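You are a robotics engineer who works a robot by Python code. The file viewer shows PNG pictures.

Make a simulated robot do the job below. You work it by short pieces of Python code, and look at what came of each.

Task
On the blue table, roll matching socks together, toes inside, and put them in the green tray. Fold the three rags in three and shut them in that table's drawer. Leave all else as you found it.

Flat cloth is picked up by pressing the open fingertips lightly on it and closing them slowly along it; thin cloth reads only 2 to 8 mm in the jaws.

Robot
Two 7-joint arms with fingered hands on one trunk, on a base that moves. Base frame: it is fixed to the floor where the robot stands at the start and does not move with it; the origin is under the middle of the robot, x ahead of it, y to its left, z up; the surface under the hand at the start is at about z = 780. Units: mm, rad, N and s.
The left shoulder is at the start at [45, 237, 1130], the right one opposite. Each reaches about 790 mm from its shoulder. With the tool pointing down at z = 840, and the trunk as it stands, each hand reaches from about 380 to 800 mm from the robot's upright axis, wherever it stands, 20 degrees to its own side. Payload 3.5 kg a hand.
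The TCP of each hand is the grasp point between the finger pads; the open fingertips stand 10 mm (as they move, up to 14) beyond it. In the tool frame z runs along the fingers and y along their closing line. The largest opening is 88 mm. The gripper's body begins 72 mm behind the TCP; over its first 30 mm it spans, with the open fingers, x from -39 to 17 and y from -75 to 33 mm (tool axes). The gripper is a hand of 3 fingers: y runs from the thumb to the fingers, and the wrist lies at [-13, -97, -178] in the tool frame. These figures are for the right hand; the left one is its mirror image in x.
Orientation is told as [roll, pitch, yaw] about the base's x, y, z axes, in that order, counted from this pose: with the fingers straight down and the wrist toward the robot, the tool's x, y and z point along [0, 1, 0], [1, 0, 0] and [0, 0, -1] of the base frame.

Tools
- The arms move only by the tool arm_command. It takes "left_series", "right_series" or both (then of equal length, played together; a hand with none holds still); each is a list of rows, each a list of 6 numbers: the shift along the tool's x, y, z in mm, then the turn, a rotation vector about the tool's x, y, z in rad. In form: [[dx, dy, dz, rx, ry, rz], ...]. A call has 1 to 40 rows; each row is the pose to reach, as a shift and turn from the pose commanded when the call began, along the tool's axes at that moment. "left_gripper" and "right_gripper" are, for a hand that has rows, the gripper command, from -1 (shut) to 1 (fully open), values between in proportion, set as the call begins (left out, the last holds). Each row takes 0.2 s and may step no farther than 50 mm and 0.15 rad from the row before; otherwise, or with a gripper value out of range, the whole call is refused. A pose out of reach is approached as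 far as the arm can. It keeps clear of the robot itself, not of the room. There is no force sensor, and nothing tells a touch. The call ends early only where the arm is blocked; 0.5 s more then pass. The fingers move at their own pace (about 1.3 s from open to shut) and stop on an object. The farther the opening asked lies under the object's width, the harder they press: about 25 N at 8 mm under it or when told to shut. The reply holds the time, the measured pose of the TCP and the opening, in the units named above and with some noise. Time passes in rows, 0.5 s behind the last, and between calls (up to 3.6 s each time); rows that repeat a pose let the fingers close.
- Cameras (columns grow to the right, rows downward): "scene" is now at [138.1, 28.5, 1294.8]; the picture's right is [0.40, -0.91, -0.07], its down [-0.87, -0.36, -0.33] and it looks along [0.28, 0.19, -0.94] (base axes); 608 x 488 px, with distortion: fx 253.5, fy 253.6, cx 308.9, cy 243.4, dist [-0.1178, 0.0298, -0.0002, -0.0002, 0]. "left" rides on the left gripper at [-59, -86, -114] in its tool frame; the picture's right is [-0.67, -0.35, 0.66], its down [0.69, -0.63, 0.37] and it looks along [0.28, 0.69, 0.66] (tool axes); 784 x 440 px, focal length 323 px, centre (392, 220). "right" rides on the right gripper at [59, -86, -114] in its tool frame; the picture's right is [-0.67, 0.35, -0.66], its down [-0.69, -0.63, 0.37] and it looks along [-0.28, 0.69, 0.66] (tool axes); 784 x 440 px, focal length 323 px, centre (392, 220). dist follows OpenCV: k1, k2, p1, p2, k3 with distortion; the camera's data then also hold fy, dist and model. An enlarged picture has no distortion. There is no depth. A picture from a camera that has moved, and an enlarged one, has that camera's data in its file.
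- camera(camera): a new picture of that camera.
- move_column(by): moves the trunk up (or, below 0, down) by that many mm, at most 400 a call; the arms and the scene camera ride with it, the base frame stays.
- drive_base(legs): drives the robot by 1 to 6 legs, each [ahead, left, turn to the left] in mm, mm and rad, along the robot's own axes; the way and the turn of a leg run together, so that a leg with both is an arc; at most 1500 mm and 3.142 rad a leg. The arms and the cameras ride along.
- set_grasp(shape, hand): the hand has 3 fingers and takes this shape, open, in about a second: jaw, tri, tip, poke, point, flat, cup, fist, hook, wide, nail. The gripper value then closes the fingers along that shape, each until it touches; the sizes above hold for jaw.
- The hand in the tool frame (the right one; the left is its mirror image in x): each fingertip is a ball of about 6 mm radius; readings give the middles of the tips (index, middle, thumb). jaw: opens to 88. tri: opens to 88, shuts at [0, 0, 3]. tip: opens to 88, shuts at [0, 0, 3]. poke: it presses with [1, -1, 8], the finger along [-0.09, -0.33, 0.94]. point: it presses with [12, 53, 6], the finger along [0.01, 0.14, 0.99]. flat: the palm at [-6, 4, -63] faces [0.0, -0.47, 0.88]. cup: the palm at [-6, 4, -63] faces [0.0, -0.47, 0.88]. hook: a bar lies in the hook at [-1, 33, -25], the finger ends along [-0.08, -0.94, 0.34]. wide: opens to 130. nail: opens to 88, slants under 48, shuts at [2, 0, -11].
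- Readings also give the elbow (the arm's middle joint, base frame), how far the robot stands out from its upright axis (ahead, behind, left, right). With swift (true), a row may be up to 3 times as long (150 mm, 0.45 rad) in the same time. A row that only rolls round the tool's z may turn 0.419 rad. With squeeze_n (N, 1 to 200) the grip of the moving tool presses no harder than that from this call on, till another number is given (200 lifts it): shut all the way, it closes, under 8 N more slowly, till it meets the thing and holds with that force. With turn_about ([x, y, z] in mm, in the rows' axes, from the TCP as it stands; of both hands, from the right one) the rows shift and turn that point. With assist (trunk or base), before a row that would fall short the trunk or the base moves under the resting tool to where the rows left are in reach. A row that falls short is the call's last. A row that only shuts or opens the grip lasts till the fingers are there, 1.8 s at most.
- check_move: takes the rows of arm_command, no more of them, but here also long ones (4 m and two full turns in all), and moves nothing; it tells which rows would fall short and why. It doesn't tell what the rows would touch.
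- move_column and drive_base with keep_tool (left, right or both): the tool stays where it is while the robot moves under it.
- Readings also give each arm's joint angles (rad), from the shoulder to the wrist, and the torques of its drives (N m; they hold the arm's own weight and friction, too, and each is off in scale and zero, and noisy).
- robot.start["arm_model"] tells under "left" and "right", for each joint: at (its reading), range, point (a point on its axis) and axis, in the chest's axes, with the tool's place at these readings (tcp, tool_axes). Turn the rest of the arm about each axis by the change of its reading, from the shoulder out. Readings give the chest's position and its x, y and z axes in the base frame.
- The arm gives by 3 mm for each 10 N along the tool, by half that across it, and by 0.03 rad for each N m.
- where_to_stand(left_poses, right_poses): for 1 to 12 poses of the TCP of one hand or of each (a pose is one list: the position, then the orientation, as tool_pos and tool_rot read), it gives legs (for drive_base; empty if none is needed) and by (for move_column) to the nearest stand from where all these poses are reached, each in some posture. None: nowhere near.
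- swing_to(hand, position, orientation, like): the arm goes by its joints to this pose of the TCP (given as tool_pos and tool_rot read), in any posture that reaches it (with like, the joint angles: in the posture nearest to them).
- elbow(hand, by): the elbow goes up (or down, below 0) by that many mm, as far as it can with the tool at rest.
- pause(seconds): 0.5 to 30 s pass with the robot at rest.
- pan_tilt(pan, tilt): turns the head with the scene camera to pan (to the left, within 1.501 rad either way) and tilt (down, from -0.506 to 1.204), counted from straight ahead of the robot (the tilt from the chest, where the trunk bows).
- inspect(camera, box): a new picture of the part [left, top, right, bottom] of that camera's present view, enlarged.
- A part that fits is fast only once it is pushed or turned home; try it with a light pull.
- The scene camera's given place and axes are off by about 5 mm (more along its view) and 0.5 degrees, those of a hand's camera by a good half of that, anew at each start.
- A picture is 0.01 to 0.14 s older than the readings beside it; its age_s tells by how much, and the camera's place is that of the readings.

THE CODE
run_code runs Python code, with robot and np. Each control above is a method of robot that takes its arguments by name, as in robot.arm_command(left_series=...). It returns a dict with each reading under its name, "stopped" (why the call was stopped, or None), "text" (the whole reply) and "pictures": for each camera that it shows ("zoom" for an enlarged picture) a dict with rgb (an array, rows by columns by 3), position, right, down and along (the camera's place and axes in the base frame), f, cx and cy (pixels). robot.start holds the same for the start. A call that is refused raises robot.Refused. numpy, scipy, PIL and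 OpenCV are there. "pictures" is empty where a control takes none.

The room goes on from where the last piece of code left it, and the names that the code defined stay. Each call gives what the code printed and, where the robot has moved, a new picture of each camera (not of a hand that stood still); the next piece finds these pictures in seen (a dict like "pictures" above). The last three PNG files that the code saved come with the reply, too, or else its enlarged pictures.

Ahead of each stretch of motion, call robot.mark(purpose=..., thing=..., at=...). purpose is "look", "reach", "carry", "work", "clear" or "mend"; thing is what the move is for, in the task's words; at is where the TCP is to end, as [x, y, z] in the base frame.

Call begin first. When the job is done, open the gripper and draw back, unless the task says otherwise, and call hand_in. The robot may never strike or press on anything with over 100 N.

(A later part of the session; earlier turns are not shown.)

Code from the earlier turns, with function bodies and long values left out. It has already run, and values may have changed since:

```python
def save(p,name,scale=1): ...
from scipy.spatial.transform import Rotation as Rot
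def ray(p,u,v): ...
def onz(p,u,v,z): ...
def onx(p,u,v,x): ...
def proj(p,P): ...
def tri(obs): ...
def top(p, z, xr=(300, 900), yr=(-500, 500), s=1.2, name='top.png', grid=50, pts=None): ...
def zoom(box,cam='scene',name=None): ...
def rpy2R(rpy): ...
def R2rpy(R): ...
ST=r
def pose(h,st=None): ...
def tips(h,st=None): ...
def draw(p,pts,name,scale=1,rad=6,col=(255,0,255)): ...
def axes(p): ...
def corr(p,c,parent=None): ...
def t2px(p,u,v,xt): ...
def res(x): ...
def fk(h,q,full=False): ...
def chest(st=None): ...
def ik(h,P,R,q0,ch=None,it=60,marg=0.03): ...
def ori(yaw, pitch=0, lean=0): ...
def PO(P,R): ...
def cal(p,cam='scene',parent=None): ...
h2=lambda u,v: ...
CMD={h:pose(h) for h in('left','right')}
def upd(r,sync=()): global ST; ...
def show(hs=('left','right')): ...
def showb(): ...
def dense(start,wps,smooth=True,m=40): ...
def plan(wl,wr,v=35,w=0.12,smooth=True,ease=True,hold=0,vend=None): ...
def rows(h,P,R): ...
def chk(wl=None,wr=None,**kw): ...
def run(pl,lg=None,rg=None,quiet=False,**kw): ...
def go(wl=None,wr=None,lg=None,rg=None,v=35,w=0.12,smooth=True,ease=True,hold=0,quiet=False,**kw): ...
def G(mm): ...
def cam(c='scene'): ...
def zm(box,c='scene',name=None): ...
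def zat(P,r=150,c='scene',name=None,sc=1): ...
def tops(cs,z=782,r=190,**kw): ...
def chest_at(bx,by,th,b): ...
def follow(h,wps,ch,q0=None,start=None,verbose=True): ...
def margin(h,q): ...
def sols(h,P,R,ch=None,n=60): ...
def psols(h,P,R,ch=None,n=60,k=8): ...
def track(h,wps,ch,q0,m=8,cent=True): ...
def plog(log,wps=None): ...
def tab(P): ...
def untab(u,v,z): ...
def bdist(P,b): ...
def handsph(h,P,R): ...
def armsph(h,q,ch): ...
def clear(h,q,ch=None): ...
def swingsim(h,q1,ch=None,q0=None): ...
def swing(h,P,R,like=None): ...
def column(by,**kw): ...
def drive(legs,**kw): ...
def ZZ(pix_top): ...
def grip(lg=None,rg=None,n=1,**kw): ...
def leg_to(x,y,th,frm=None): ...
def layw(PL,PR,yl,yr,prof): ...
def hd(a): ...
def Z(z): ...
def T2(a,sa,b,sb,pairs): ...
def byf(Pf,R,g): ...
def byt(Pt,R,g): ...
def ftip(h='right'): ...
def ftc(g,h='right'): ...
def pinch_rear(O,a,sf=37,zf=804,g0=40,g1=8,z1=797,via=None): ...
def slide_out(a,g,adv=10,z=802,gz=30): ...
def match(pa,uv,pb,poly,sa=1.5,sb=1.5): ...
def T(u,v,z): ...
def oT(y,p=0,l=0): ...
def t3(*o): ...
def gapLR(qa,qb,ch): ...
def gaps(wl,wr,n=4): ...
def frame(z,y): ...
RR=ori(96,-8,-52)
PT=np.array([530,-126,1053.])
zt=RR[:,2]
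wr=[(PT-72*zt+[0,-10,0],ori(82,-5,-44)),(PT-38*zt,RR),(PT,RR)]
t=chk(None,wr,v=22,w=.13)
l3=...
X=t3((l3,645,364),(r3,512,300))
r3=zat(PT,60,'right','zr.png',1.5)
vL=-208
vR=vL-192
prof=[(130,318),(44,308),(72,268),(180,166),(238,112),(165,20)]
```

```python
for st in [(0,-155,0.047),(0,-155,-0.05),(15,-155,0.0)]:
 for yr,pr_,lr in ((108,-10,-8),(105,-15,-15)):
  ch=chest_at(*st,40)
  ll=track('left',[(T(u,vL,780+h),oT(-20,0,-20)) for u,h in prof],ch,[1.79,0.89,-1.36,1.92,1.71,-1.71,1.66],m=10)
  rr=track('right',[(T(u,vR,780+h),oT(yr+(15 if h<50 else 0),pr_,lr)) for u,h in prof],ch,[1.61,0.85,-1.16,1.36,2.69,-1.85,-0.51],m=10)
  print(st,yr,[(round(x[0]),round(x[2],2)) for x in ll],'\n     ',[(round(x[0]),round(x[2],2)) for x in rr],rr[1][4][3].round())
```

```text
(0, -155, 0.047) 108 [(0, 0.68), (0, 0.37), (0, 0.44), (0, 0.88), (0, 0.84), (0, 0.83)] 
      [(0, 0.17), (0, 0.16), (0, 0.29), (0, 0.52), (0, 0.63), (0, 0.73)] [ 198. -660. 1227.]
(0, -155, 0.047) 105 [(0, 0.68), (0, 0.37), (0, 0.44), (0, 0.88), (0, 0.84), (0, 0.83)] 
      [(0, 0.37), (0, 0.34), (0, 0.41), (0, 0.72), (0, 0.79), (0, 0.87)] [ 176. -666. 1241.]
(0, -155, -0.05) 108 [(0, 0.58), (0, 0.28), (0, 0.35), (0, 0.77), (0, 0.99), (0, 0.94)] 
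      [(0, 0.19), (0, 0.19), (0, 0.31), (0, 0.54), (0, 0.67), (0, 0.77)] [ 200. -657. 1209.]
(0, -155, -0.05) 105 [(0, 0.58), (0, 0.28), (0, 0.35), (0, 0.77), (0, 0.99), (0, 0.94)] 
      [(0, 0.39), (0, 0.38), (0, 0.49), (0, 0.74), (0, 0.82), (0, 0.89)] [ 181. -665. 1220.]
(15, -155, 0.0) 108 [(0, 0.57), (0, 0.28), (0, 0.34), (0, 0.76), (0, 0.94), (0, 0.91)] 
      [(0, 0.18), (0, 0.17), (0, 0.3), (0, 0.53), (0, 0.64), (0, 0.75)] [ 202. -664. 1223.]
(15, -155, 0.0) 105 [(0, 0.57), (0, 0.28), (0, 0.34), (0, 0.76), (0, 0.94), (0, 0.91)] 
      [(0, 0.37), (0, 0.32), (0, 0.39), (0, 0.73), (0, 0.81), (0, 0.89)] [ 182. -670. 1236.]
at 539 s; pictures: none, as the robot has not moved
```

```python
def pre(P,R,new):
    x0,y0,t0=ST['robot x, y, heading']; Q=Rot.from_euler('z',t0-new[2]).as_matrix()
    return Q@(np.array(P)-[new[0],new[1],0])+[x0,y0,0],Q@R
new=(0,-148,0.03)
PLt,RLt=pre(T(135,vL,1172),oT(-18,0,-20),new); PRt,RRt=pre(T(135,vL-190,1166),oT(107,-14,-12),new); print(PLt,PRt)
wl=[(np.array([556,-75,1232.]),ori(22,-42,-10)),(np.array([545,-115,1215.]),ori(6,-18,-16)),(PLt,RLt)]
wr=[(np.array([528,-165,1072.]),ori(99,-9,-44)),(np.array([530,-268,1112.]),ori(106,-12,-28)),(PRt,RRt)]
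g=gaps(wl,wr); print(g); t=chk(wl,wr,v=25,w=.1)
if 'short' not in t and min(g[0])>30 and max(g[1])<194:
    robot.mark(purpose='work',thing='white rag (spread it)',at=PRt.tolist())
    go(wl,wr,v=25,w=.1)
    s1=zat((PLt+PRt)/2-Z(140),220,'scene','zs.png',1.5)
```

```text
[ 532.969 -133.578 1172.   ] [ 562.325 -321.296 1166.   ]
([120, 126, 132, 136, 139, 140, 137, 118, 103, 99], [188, 187, 186, 186, 186, 185, 184, 182, 186, 190])
13 rows: left hand would fall short: row 2, 3, 4, 5, 6, 7, 8, 9, 10, 11, 12, 13 (row 2: joint 4 at its end (1 is at the shoulder); short by 4.0 mm and 0.122 rad; another posture of the arm reaches the last pose; with assist the robot looks for a place from which the rows are in reach)
left fingertips at the last pose, as now bent (base frame): [[532.0, -138.0, 1171.0], [533.0, -125.0, 1165.0], [527.0, -133.0, 1170.0]]
right fingertips at the last pose, as now bent (base frame): [[557.0, -323.0, 1163.0], [571.0, -314.0, 1164.0], [566.0, -323.0, 1165.0]]
at 541 s; pictures: scene
```

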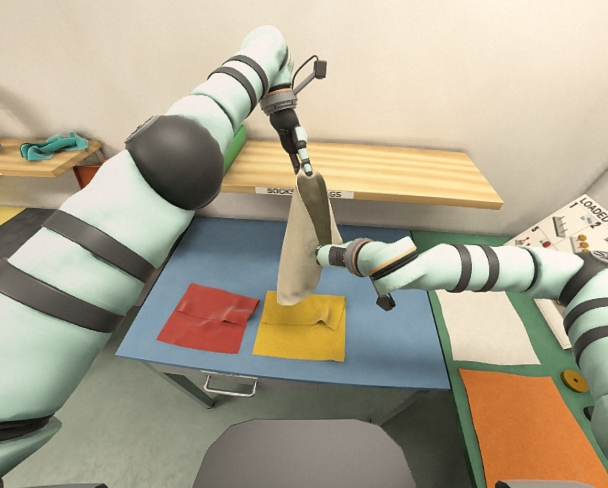

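```python
qL=np.array(ST['left_joint angles']); ch0=chest(); c_,A_=ch0; PRn=pose('right')[0]
for P,R in [(np.array([552,-75,1218.]),ori(22,-40,-10)),(np.array([545,-70,1215.]),ori(15,-25,-14))]:
    q,e,er,pts=ik('left',P,R,[1.81,0.45,-1.02,0.9,2.45,-2.2,2.1],ch0); print(q.round(2),round(e,1))
    for s in np.linspace(0,1,7):
        p,r=fk('left',qL+(q-qL)*s); p=A_@p+c_; print('   ',p.round(),round(np.linalg.norm(p-PRn)))
P0,R0=CMD['left']
for d in ([18,-10,0],[25,-15,5]):
    wl=[(P0+d,R0),(np.array([560,-75,1228.]),ori(22,-42,-10)),(np.array([545,-115,1215.]),ori(6,-18,-16))]
    chk(wl,None,v=10,w=.1)
```

```text
[ 1.74  0.46 -0.99  1.01  2.44 -2.2   1.97] 0.0
    [ 544.  -63. 1230.] 188
    [ 553.  -64. 1237.] 195
    [ 559.  -66. 1240.] 198
    [ 562.  -68. 1240.] 198
    [ 562.  -70. 1236.] 193
    [ 559.  -72. 1229.] 185
    [ 552.  -75. 1218.] 173
[ 1.65  0.58 -0.93  1.38  2.15 -2.02  1.95] 0.0
    [ 544.  -63. 1230.] 188
    [ 556.  -63. 1238.] 196
    [ 564.  -62. 1241.] 200
    [ 567.  -63. 1240.] 200
    [ 566.  -64. 1235.] 194
    [ 559.  -66. 1226.] 185
    [ 545.  -70. 1215.] 171
12 rows: left hand would fall short: row 1, 2, 3 (row 1: joint 5, 6 at its end (1 is at the shoulder); short by 4.0 mm and 0.0 rad; another posture of the arm reaches the last pose; with assist the robot looks for a place from which the rows are in reach)
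left fingertips at the last pose, as now bent (base frame): [[545.0, -119.0, 1213.0], [542.0, -106.0, 1209.0], [539.0, -115.0, 1215.0]]
13 rows: left hand would fall short: row 1, 2, 3, 4 (row 1: joint 5, 6 at its end (1 is at the shoulder); short by 4.0 mm and 0.0 rad; another posture of the arm reaches the last pose; with assist the robot looks for a place from which the rows are in reach)
left fingertips at the last pose, as now bent (base frame): [[545.0, -119.0, 1213.0], [542.0, -106.0, 1209.0], [539.0, -115.0, 1215.0]]
at 541 s; pictures: scene
```

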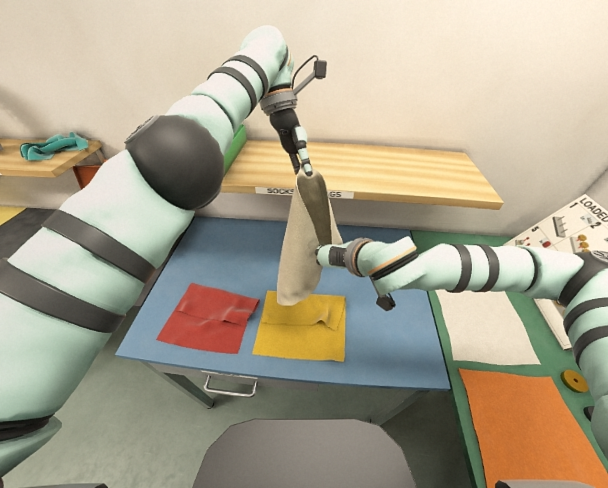

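```python
robot.mark(purpose='work',thing='white rag (spread it)',at=PRt.tolist())
go(wr=[(np.array([528,-170,1102.]),ori(99,-9,-44))],v=22,quiet=True)
swing('left',np.array([545,-78,1218.]),ori(15,-25,-14),like=[1.65,0.58,-0.93,1.38,2.15,-2.02,1.95])
wl=[(np.array([540,-110,1198.]),ori(0,-12,-17)),(PLt,RLt)]
wr=[(np.array([535,-268,1125.]),ori(106,-12,-28)),(PRt,RRt)]
g=gaps(wl,wr); print(g); t=chk(wl,wr,v=25,w=.1)
if 'short' not in t and min(g[0])>30 and max(g[1])<194:
    go(wl,wr,v=25,w=.1)
    s1=zat((PLt+PRt)/2-Z(140),220,'scene','zs.png',1.5)
```

```text
Traceback (most recent call last):
  File "code184", line 3, in <module>
    swing('left',np.array([545,-78,1218.]),ori(15,-25,-14),like=[1.65,0.58,-0.93,1.38,2.15,-2.02,1.95])
    ~~~~~^^^^^^^^^^^^^^^^^^^^^^^^^^^^^^^^^^^^^^^^^^^^^^^^^^^^^^^^^^^^^^^^^^^^^^^^^^^^^^^^^^^^^^^^^^^^^^
  File "code19", line 5, in swing
    upd(robot.swing_to(**kw)); CMD[h]=(np.array(P,float),R); show([h])
        ~~~~~~~~~~~~~~^^^^^^
Refused: it found no way there; nothing moved
at 542 s; pictures: scene, right
```

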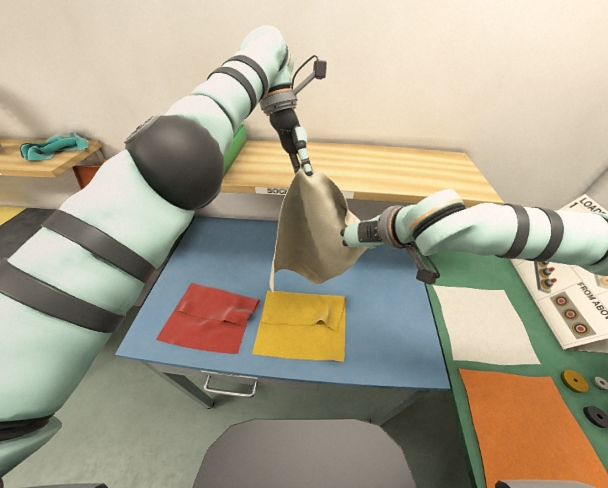

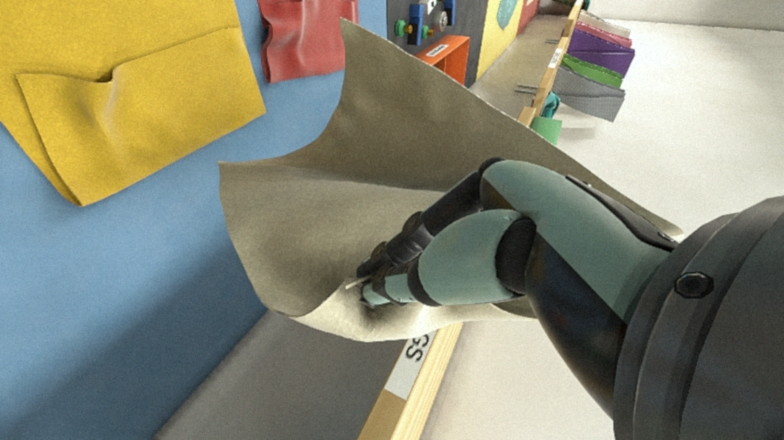

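```python
qL=np.array(ST['left_joint angles']); ch0=chest(); c_,A_=ch0; CMD['left']=pose('left'); P0,R0=CMD['left']; print(qL)
def fkw(q): p,r=fk('left',q); return A_@p+c_,A_@r
p0,r0=fkw(qL)
def jpath(q1,n,ext=0):
    out=[]
    for s in np.linspace(0,1,n+1)[1:]:
        p,r=fkw(qL+(np.array(q1)-qL)*s); out.append((P0+p-p0+np.array([.85,-.5,.2])*ext*np.sin(np.pi*s),r@r0.T@R0))
    return out
for ext in (0,1.5,3):
  for n in (8,):
    W=jpath([1.65,0.58,-0.93,1.38,2.15,-2.02,1.95],n,ext)
    t=robot.check_move(left_series=rows('left',np.array([w[0] for w in W]),np.array([w[1] for w in W])))['text']; print(ext,n,t[:300])
print(W[-1][0])
```

```text
[ 1.915  0.112 -0.775  0.024  2.848 -2.868  2.014]
0 8 every row is in reach
left fingertips at the last pose, as now bent (base frame): [[547.0, -75.0, 1211.0], [542.0, -62.0, 1207.0], [541.0, -72.0, 1213.0]]
1.5 8 every row is in reach
left fingertips at the last pose, as now bent (base frame): [[547.0, -75.0, 1211.0], [542.0, -62.0, 1207.0], [541.0, -72.0, 1213.0]]
3 8 every row is in reach
left fingertips at the last pose, as now bent (base frame): [[547.0, -75.0, 1211.0], [542.0, -62.0, 1207.0], [541.0, -72.0, 1213.0]]
[ 547.447  -70.301 1212.537]
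at 546 s; pictures: scene
```

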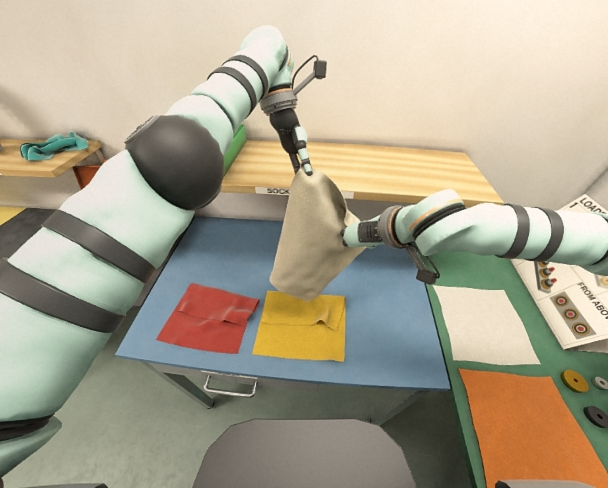

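```python
W=jpath([1.65,0.58,-0.93,1.38,2.15,-2.02,1.95],9,1.5)
print([round(np.linalg.norm(w[0]-pose('right')[0])) for w in W])
robot.mark(purpose='work',thing='white rag (spread it)',at=PLt.tolist())
run({'left':(np.array([w[0] for w in W]),np.array([w[1] for w in W]))})
CMD['left']=pose('left')
wl=[(np.array([540,-105,1196.]),ori(0,-12,-17)),(PLt,RLt)]
wr=[(np.array([535,-262,1125.]),ori(106,-12,-28)),(PRt,RRt)]
g=gaps(wl,wr); print(g); t=chk(wl,wr,v=25,w=.1)
if 'short' not in t and min(g[0])>30 and max(g[1])<194:
    go(wl,wr,v=25,w=.1)
    s1=zat((PLt+PRt)/2-Z(140),220,'scene','zs.png',1.5)
```

```text
[170, 174, 176, 176, 175, 171, 165, 157, 148]
left [ 545.2  -69.7 1212.6] rpy [-15.  24.   8.] err [-2.2  0.6  0.1] [ 0.004 -0.003 -0.001] gap 0.0 elbow [359.0, 186.0, 1272.0] q [ 1.55  0.49 -0.74  1.39  2.11 -2.24  2.06]
([90, 95, 100, 106, 113, 122, 125], [156, 163, 169, 174, 180, 186, 190])
8 rows: every row is in reach
left fingertips at the last pose, as now bent (base frame): [[533.0, -139.0, 1171.0], [535.0, -127.0, 1165.0], [527.0, -135.0, 1170.0]]
right fingertips at the last pose, as now bent (base frame): [[556.0, -322.0, 1163.0], [571.0, -314.0, 1164.0], [566.0, -323.0, 1165.0]]
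left [ 532.7 -134.2 1171.5] rpy [-20.   0.  -9.] err [-0.3 -0.6 -0.5] [-0.003  0.005  0.   ] gap 0.0 elbow [350.0, 173.0, 1176.0] q [ 1.27  0.35 -0.64  1.75  1.5  -1.94  1.72]
right [ 561.5 -319.8 1167.6] rpy [-12.  14. 113.] err [-0.8  1.5  1.6] [ 0.001 -0.002 -0.   ] gap 0.0 elbow [337.0, -562.0, 1326.0] q [ 1.51  1.35 -1.18  1.67  2.58 -1.62 -0.79]
at 550 s; pictures: scene, right, left, zs.png
```

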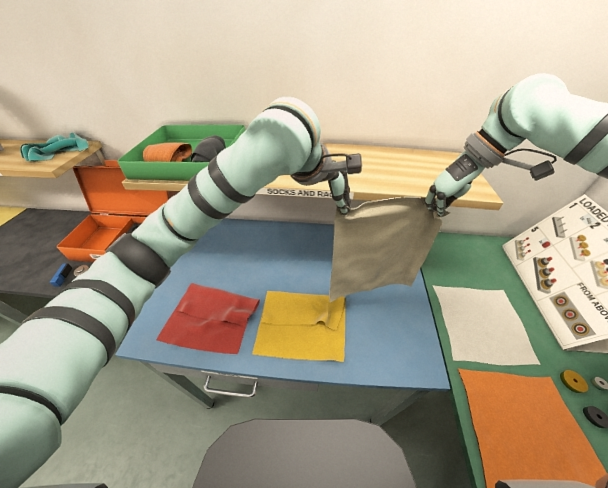

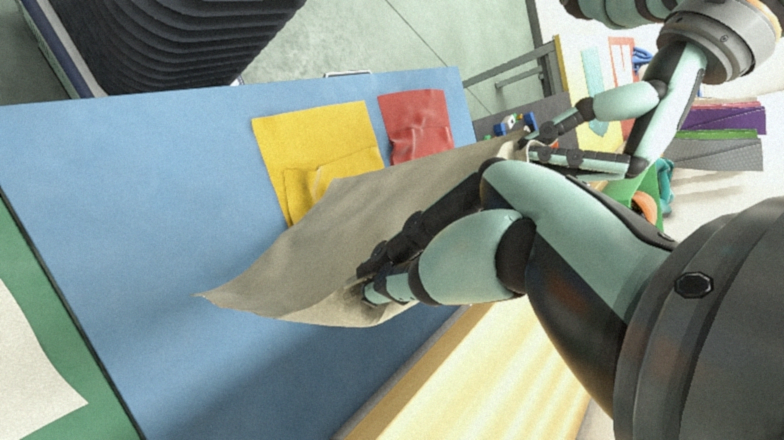

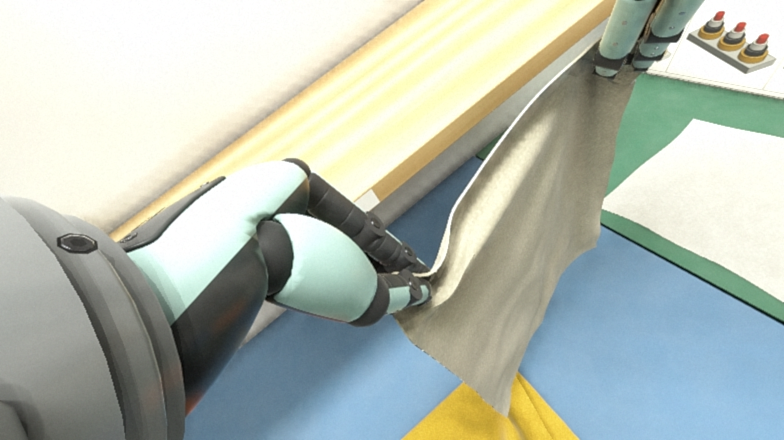

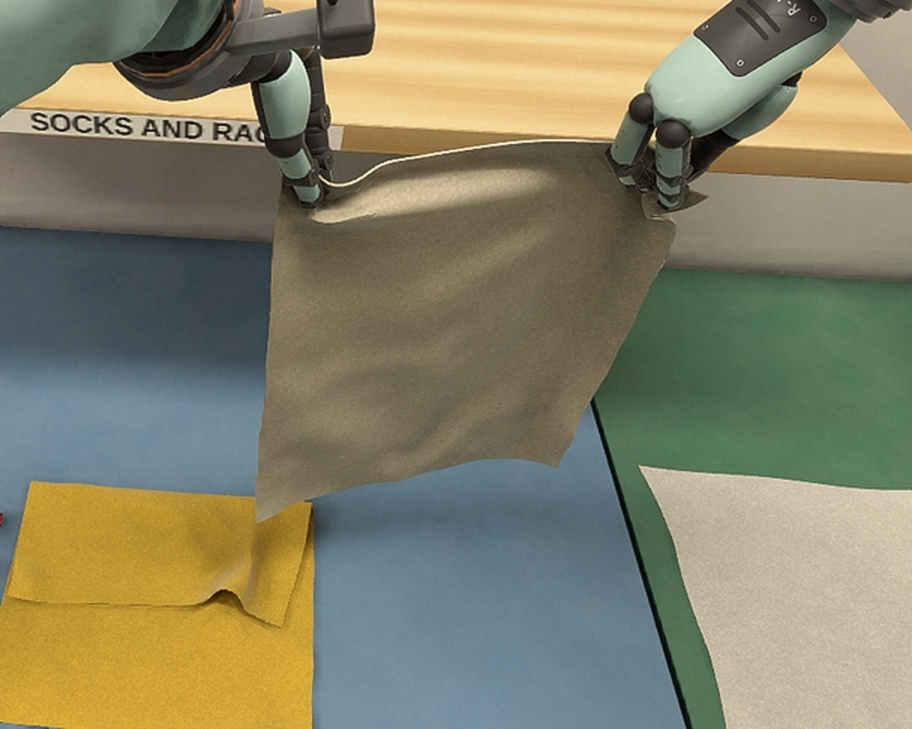

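```python
l0=cal(seen['left'],'left'); r0=cal(seen['right'],'right')
Dw=tri([(s1,257/1.5,522/1.5),(l0,507,415),(r0,333,180)]); Aw=tri([(s1,558/1.5,467/1.5),(l0,597,246),(r0,197,295)]); print(Dw,Aw,np.linalg.norm(Dw[0]-Aw[0]))
robot.mark(purpose='carry',thing='white rag',at=T(135,vL,1100).tolist())
drive([leg_to(*new)]); column(-74)
s1=zat(T(135,-310,950),240,'scene','zs.png',1.5); print(tab(pose('left')[0]).round(),tab(pose('right')[0]).round())
```

```text
(array([ 515.6, -128.7,  871.9]), [0.3, 0.5, 0.8]) (array([ 588.4, -349.2,  885.5]), [3.5, 1.0, 4.3]) 232.60492256184088
base [0.0, -144.7, 0.034] chest [-16.4, -152.2, 1244.2] 2.8 travel [-319.0, 135.0] out [520.0, 260.0, 320.0, 540.0] head [0.0, 0.749] t 551.6
left [ 472.5 -212.2 1173.8] rpy [-20.   0. -15.] err [0. 0. 0.] [0. 0. 0.] gap 0.0 elbow [329.0, 115.0, 1177.0] q [ 1.27  0.35 -0.63  1.74  1.5  -1.94  1.72]
right [ 480.3 -399.8 1168.9] rpy [-13.  14. 106.] err [0. 0. 0.] [0. 0. 0.] gap 0.0 elbow [235.0, -613.0, 1326.0] q [ 1.51  1.35 -1.18  1.67  2.58 -1.62 -0.79]
base [0.4, -144.6, 0.034] chest [9.8, -148.9, 1168.2] 6.9 travel [-245.0, 209.0] out [520.0, 260.0, 360.0, 550.0] head [0.0, 0.749] t 553.1
left [ 477.1 -210.3 1099.5] rpy [-20.   0. -15.] err [0. 0. 0.] [0. 0. 0.] gap 0.0 elbow [355.0, 160.0, 1186.0] q [ 1.58  0.62 -0.97  1.84  1.59 -1.59  1.83]
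right [ 484.3 -397.5 1094.6] rpy [-13.  14. 107.] err [0. 0. 0.] [0. 0. 0.] gap 0.0 elbow [251.0, -624.0, 1213.0] q [ 1.34  1.36 -0.83  1.76  2.55 -1.78 -0.61]
[ 134. -211. 1100.] [ 133. -398. 1095.]
at 553 s; pictures: scene, right, left, zs.png
```

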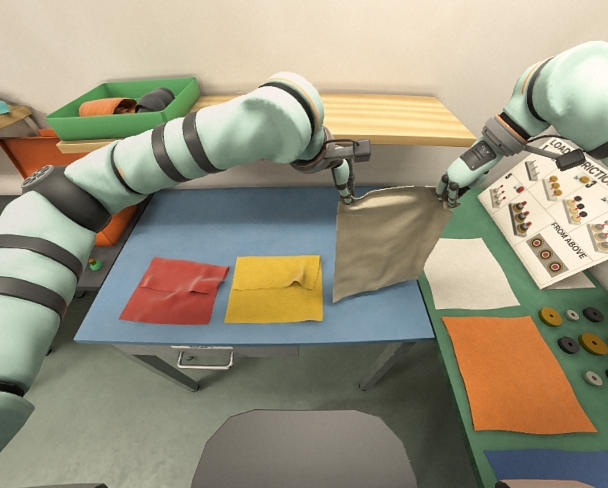

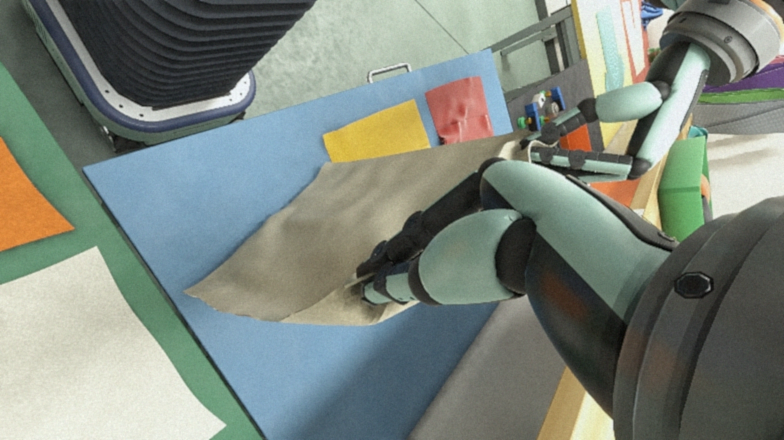

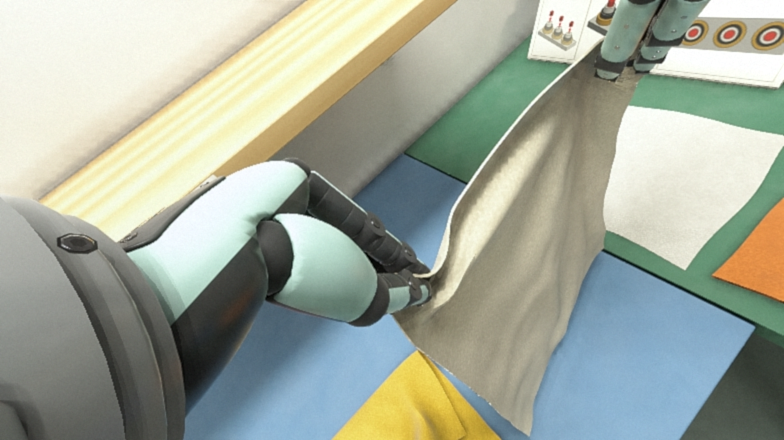

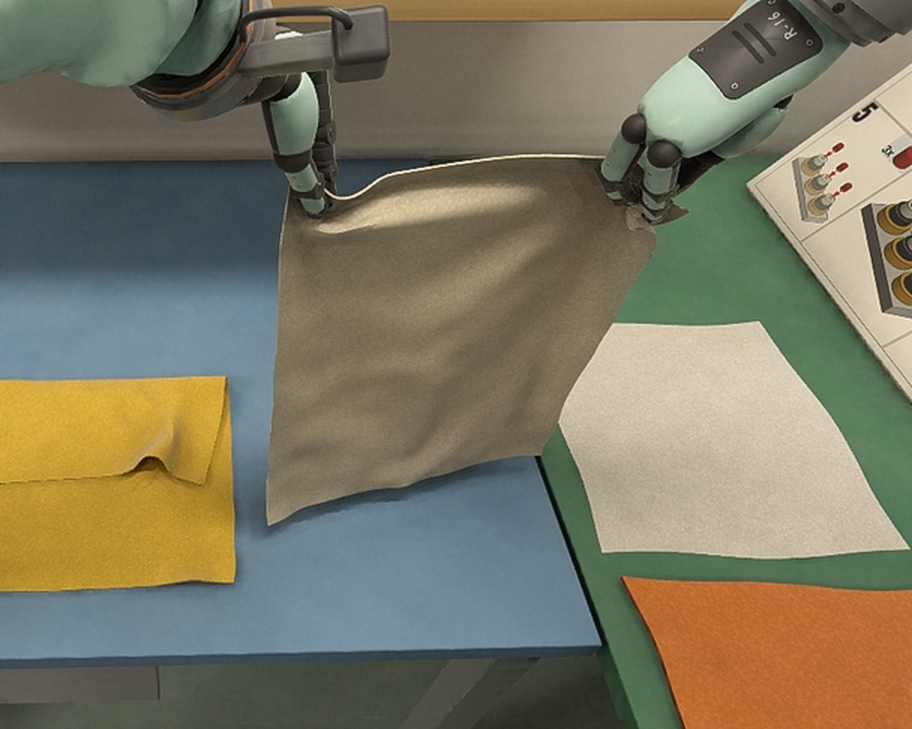

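```python
vL=-210; vR=vL-192
prof=[(85,316),(44,310),(48,292),(72,270),(120,224),(180,168),(238,114)]
wl=[(T(u,vL,780+h),oT(-15,0,-20)) for u,h in prof]
wr=[(T(u-(0 if i==0 else 6 if i<4 else 2),vR,780+h-(8 if i==0 else 15)),oT(109,-14,-12)) for i,(u,h) in enumerate(prof)]
t=chk(wl,wr,v=22,w=.1)
if 'short' not in t:
    robot.mark(purpose='work',thing='white rag (lay it flat)',at=wl[-1][0].tolist())
    go(wl,wr,v=22,w=.1)
    s1=zat(T(150,vL-90,800),200,'scene','zs.png',1.5)
    top([cam(),s1],782,xr=(320,700),yr=(-520,-120),s=2.2,grid=20,name='top.png')
```

```text
19 rows: every row is in reach
left fingertips at the last pose, as now bent (base frame): [[579.0, -210.0, 892.0], [582.0, -197.0, 887.0], [574.0, -204.0, 892.0]]
right fingertips at the last pose, as now bent (base frame): [[583.0, -399.0, 874.0], [597.0, -391.0, 875.0], [591.0, -400.0, 876.0]]
left [ 580.4 -204.6  893.1] rpy [-20.   0. -12.] err [-0.2 -0.  -0.9] [-0.002  0.    -0.   ] gap 0.0 elbow [341.0, 129.0, 1073.0] q [ 1.28  0.42 -1.13  1.34  1.13 -1.07  1.41]
right [ 587.6 -395.8  877.6] rpy [-12.  14. 109.] err [-0.1  0.6 -1.4] [-0.001  0.002 -0.004] gap 0.0 elbow [308.0, -553.0, 1093.0] q [ 1.1   0.9  -0.89  1.18  2.14 -1.57 -1.13]
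at 561 s; pictures: scene, right, left, zs.png, top.png
```

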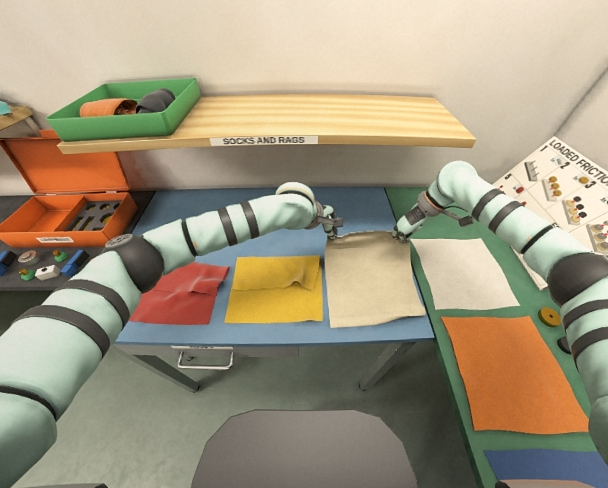

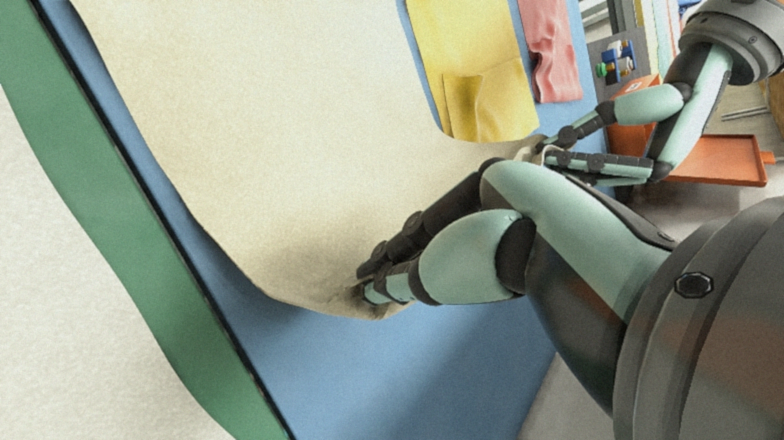

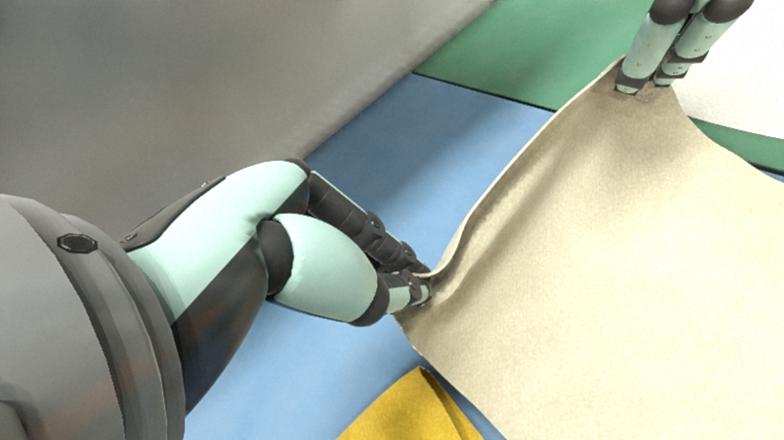

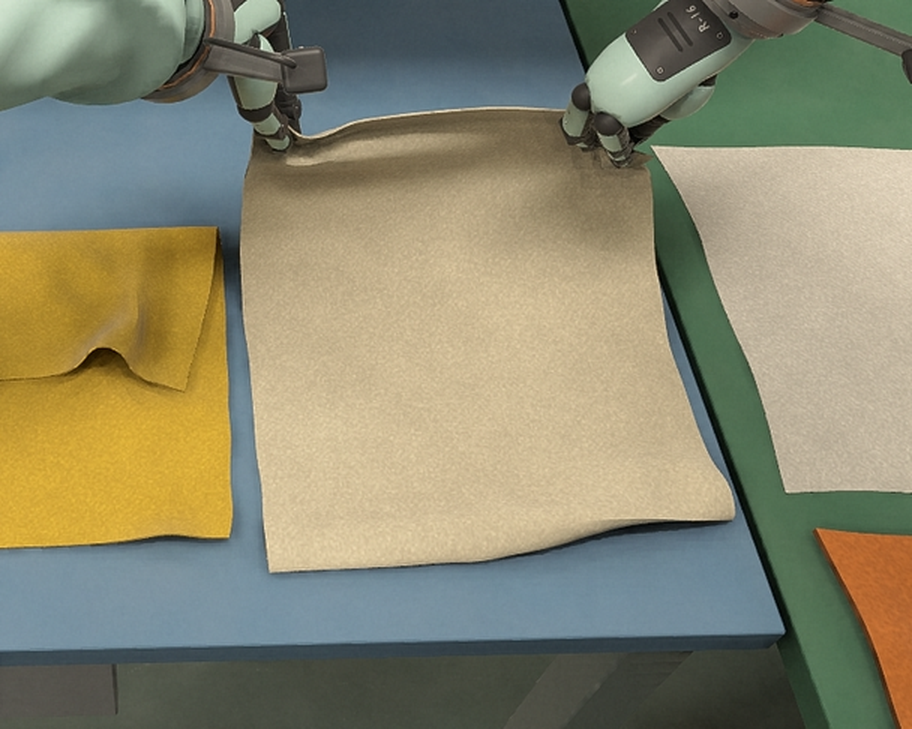

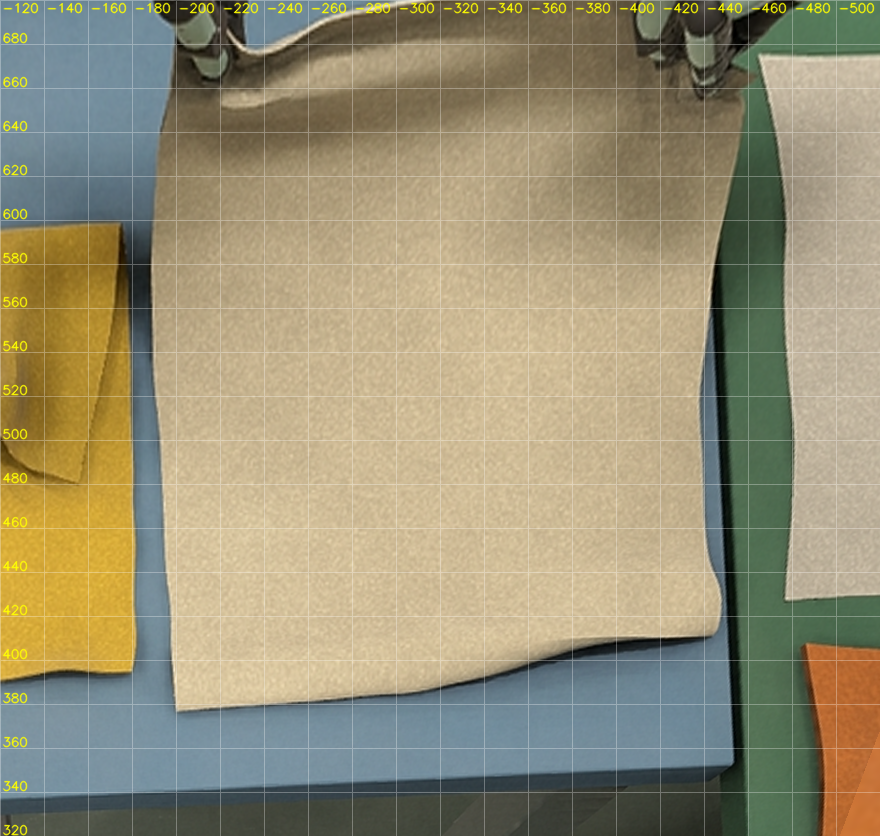

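```python
wl=[(np.array([546,-206,881.]),oT(-12,-5,-20)),(np.array([516,-208,849.]),oT(-9,-12,-20)),(np.array([505,-209,818.]),oT(-7,-16,-20)),(np.array([504,-209,802.]),oT(-7,-18,-20))]
wr=[(np.array([556,-398,868.]),oT(114,-14,-10)),(np.array([528,-400,841.]),oT(120,-13,-7)),(np.array([517,-401,816.]),oT(125,-12,-4)),(np.array([516,-401,802.]),oT(128,-11,-2))]
t=chk(wl,wr,v=18,w=.1)
if 'short' not in t:
    robot.mark(purpose='work',thing='white rag (first fold)',at=wl[-1][0].tolist())
    go(wl,wr,v=18,w=.1)
    s1=zat(T(150,vL-90,800),170,'scene','zs.png',1.5)
    top([cam(),s1],784,xr=(320,700),yr=(-520,-120),s=2.2,grid=20,name='top.png')
```

```text
9 rows: every row is in reach
left fingertips at the last pose, as now bent (base frame): [[503.0, -214.0, 800.0], [503.0, -201.0, 795.0], [498.0, -209.0, 802.0]]
right fingertips at the last pose, as now bent (base frame): [[512.0, -405.0, 798.0], [522.0, -393.0, 796.0], [520.0, -403.0, 799.0]]
left [ 504.4 -208.3  800.8] rpy [-21.  17. -11.] err [ 0.4  0.7 -1.2] [-0.004 -0.006 -0.003] gap 0.0 elbow [325.0, 119.0, 1036.0] q [ 1.17  0.35 -1.22  1.31  1.26 -1.14  1.48]
right [ 516.7 -400.7  800.9] rpy [ -2.  11. 130.] err [ 0.7  0.3 -1.1] [ 0.001 -0.002  0.002] gap 0.0 elbow [297.0, -548.0, 1060.0] q [ 1.    0.85 -0.96  1.17  2.24 -1.77 -1.33]
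at 563 s; pictures: scene, right, left, zs.png, top.png
```

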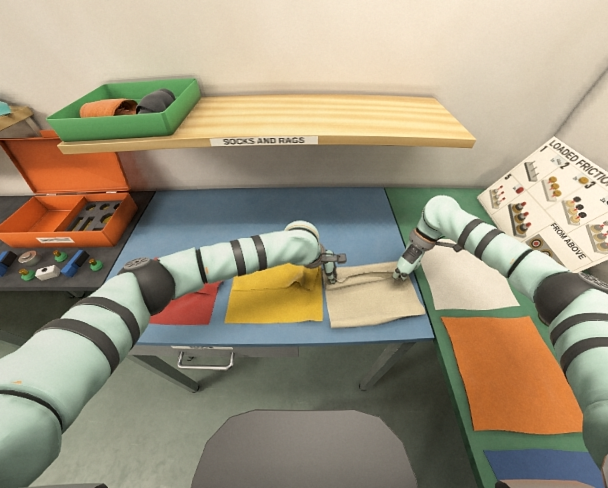

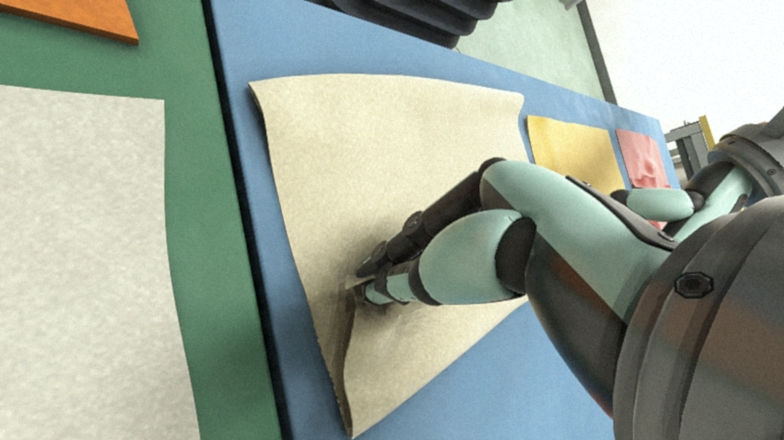

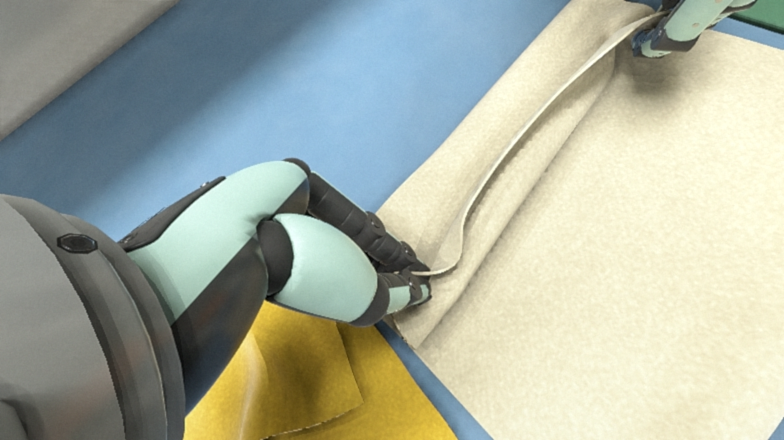

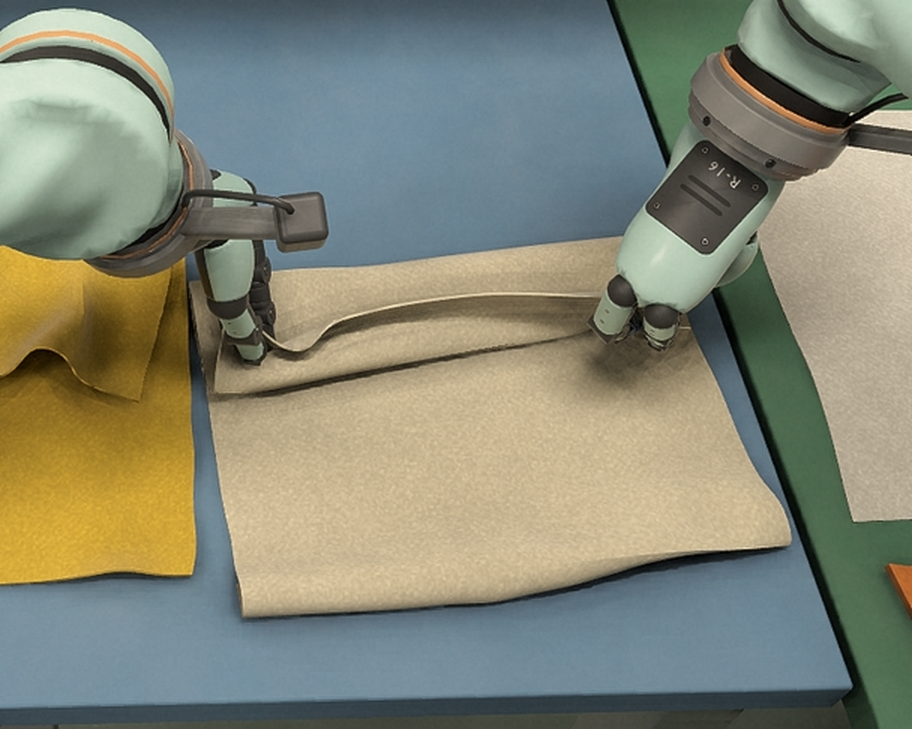

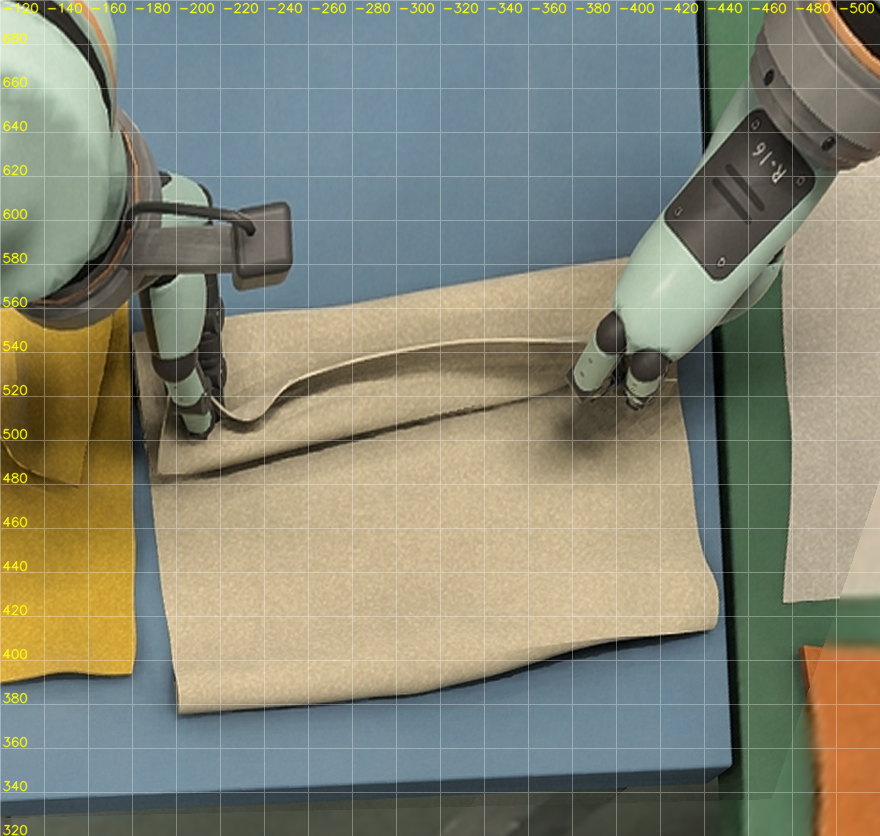

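```python
wl=[(np.array([486,-211,809.]),oT(-4,-18,-20)),(np.array([467,-213,804.]),oT(-2,-20,-20))]
wr=[(np.array([509,-402,806.]),oT(129,-11,-2)),(np.array([502,-403,803.]),oT(131,-11,-2))]
robot.mark(purpose='work',thing='white rag (first fold)',at=wl[-1][0].tolist())
go(wl,wr,v=12,w=.1)
s1=zat(T(150,vL-90,800),170,'scene','zs.png',1.5)
top([cam(),s1],784,xr=(320,700),yr=(-520,-120),s=2.2,grid=20,name='top.png');
```

```text
left [ 467.  -212.3  803. ] rpy [-21.  19.  -7.] err [ 0.   0.7 -1. ] [ 0.001 -0.001 -0.006] gap 0.0 elbow [320.0, 130.0, 1030.0] q [ 1.14  0.38 -1.24  1.47  1.22 -1.25  1.72]
right [ 502.1 -402.3  801.7] rpy [ -2.  10. 133.] err [ 0.1  0.7 -1.3] [ 0.006  0.006 -0.002] gap 0.0 elbow [290.0, -557.0, 1060.0] q [ 0.97  0.88 -0.96  1.24  2.25 -1.78 -1.33]
at 566 s; pictures: scene, right, left, zs.png, top.png
```

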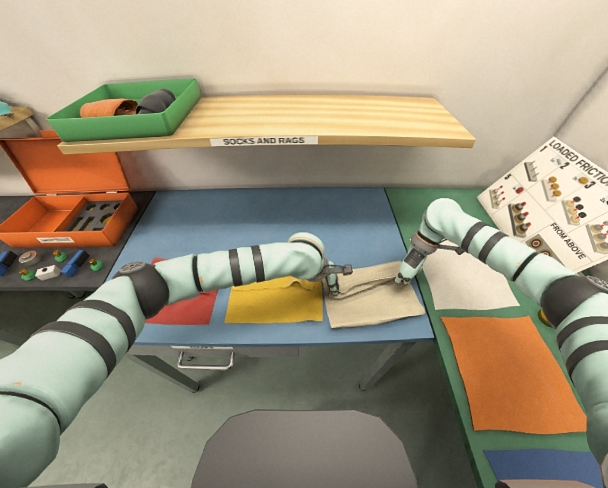

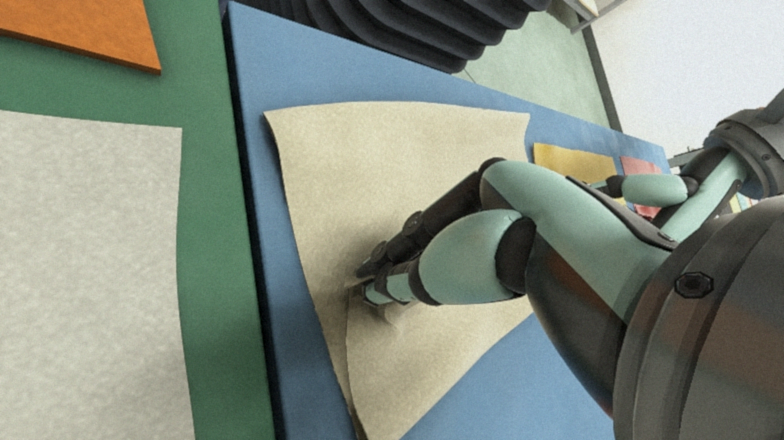

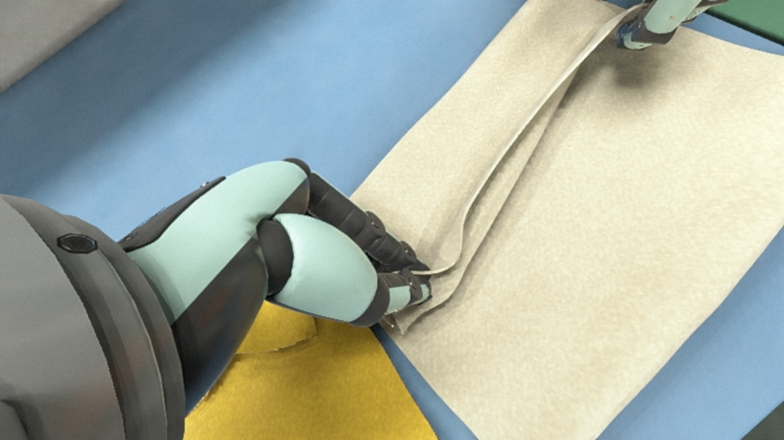

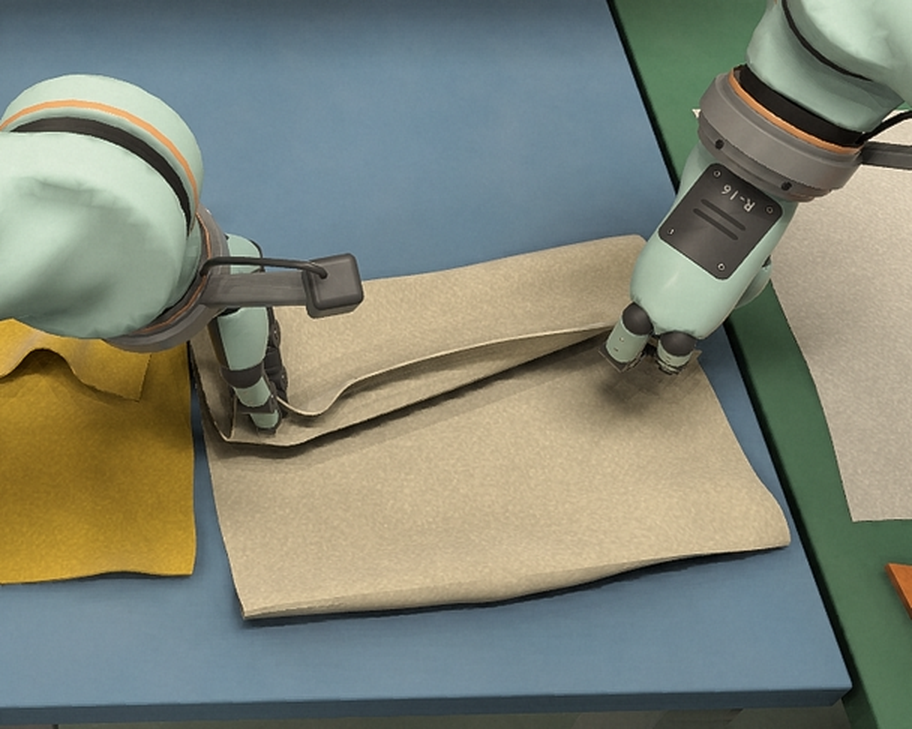

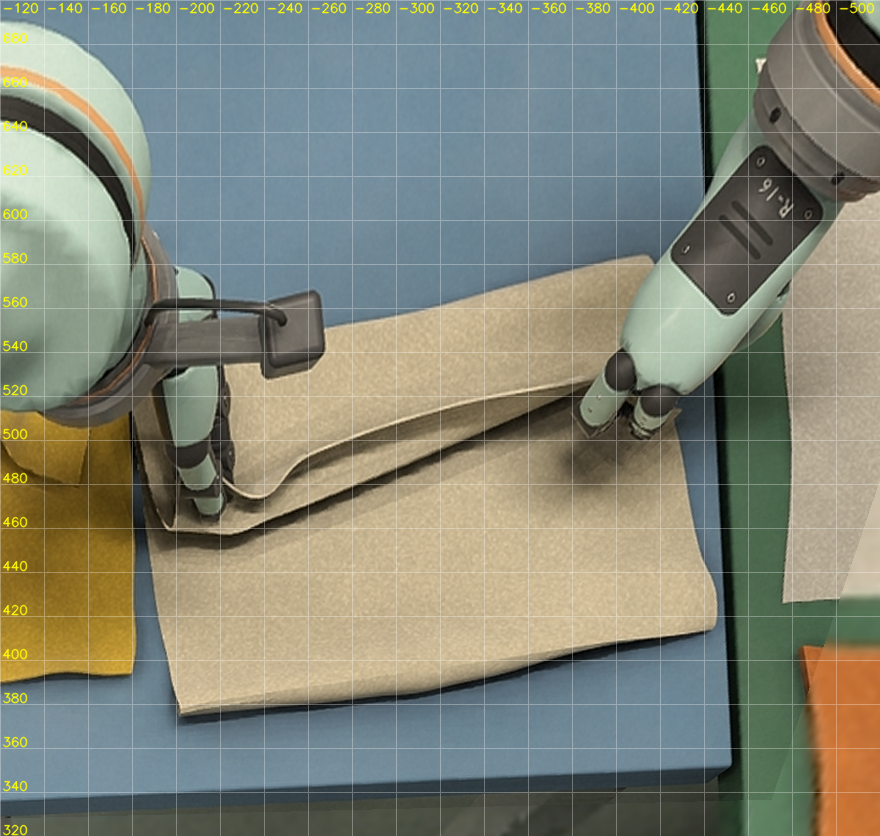

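```python
show()
ps=cam('scene'); pl=cam('left'); pr=cam('right')
save(ps,'s.png',1.5); save(pl,'l.png',1.5); save(pr,'r.png',1.5)
```

```text
left [ 467.  -212.3  803. ] rpy [-21.  19.  -7.] err [ 0.   0.7 -1. ] [ 0.001 -0.001 -0.006] gap 0.0 elbow [320.0, 130.0, 1030.0] q [ 1.14  0.38 -1.24  1.47  1.22 -1.25  1.72]
right [ 502.1 -402.3  801.7] rpy [ -2.  10. 133.] err [ 0.1  0.7 -1.3] [ 0.006  0.006 -0.002] gap 0.0 elbow [290.0, -557.0, 1060.0] q [ 0.97  0.88 -0.96  1.24  2.25 -1.78 -1.33]
at 566 s; pictures: s.png, l.png, r.png
```

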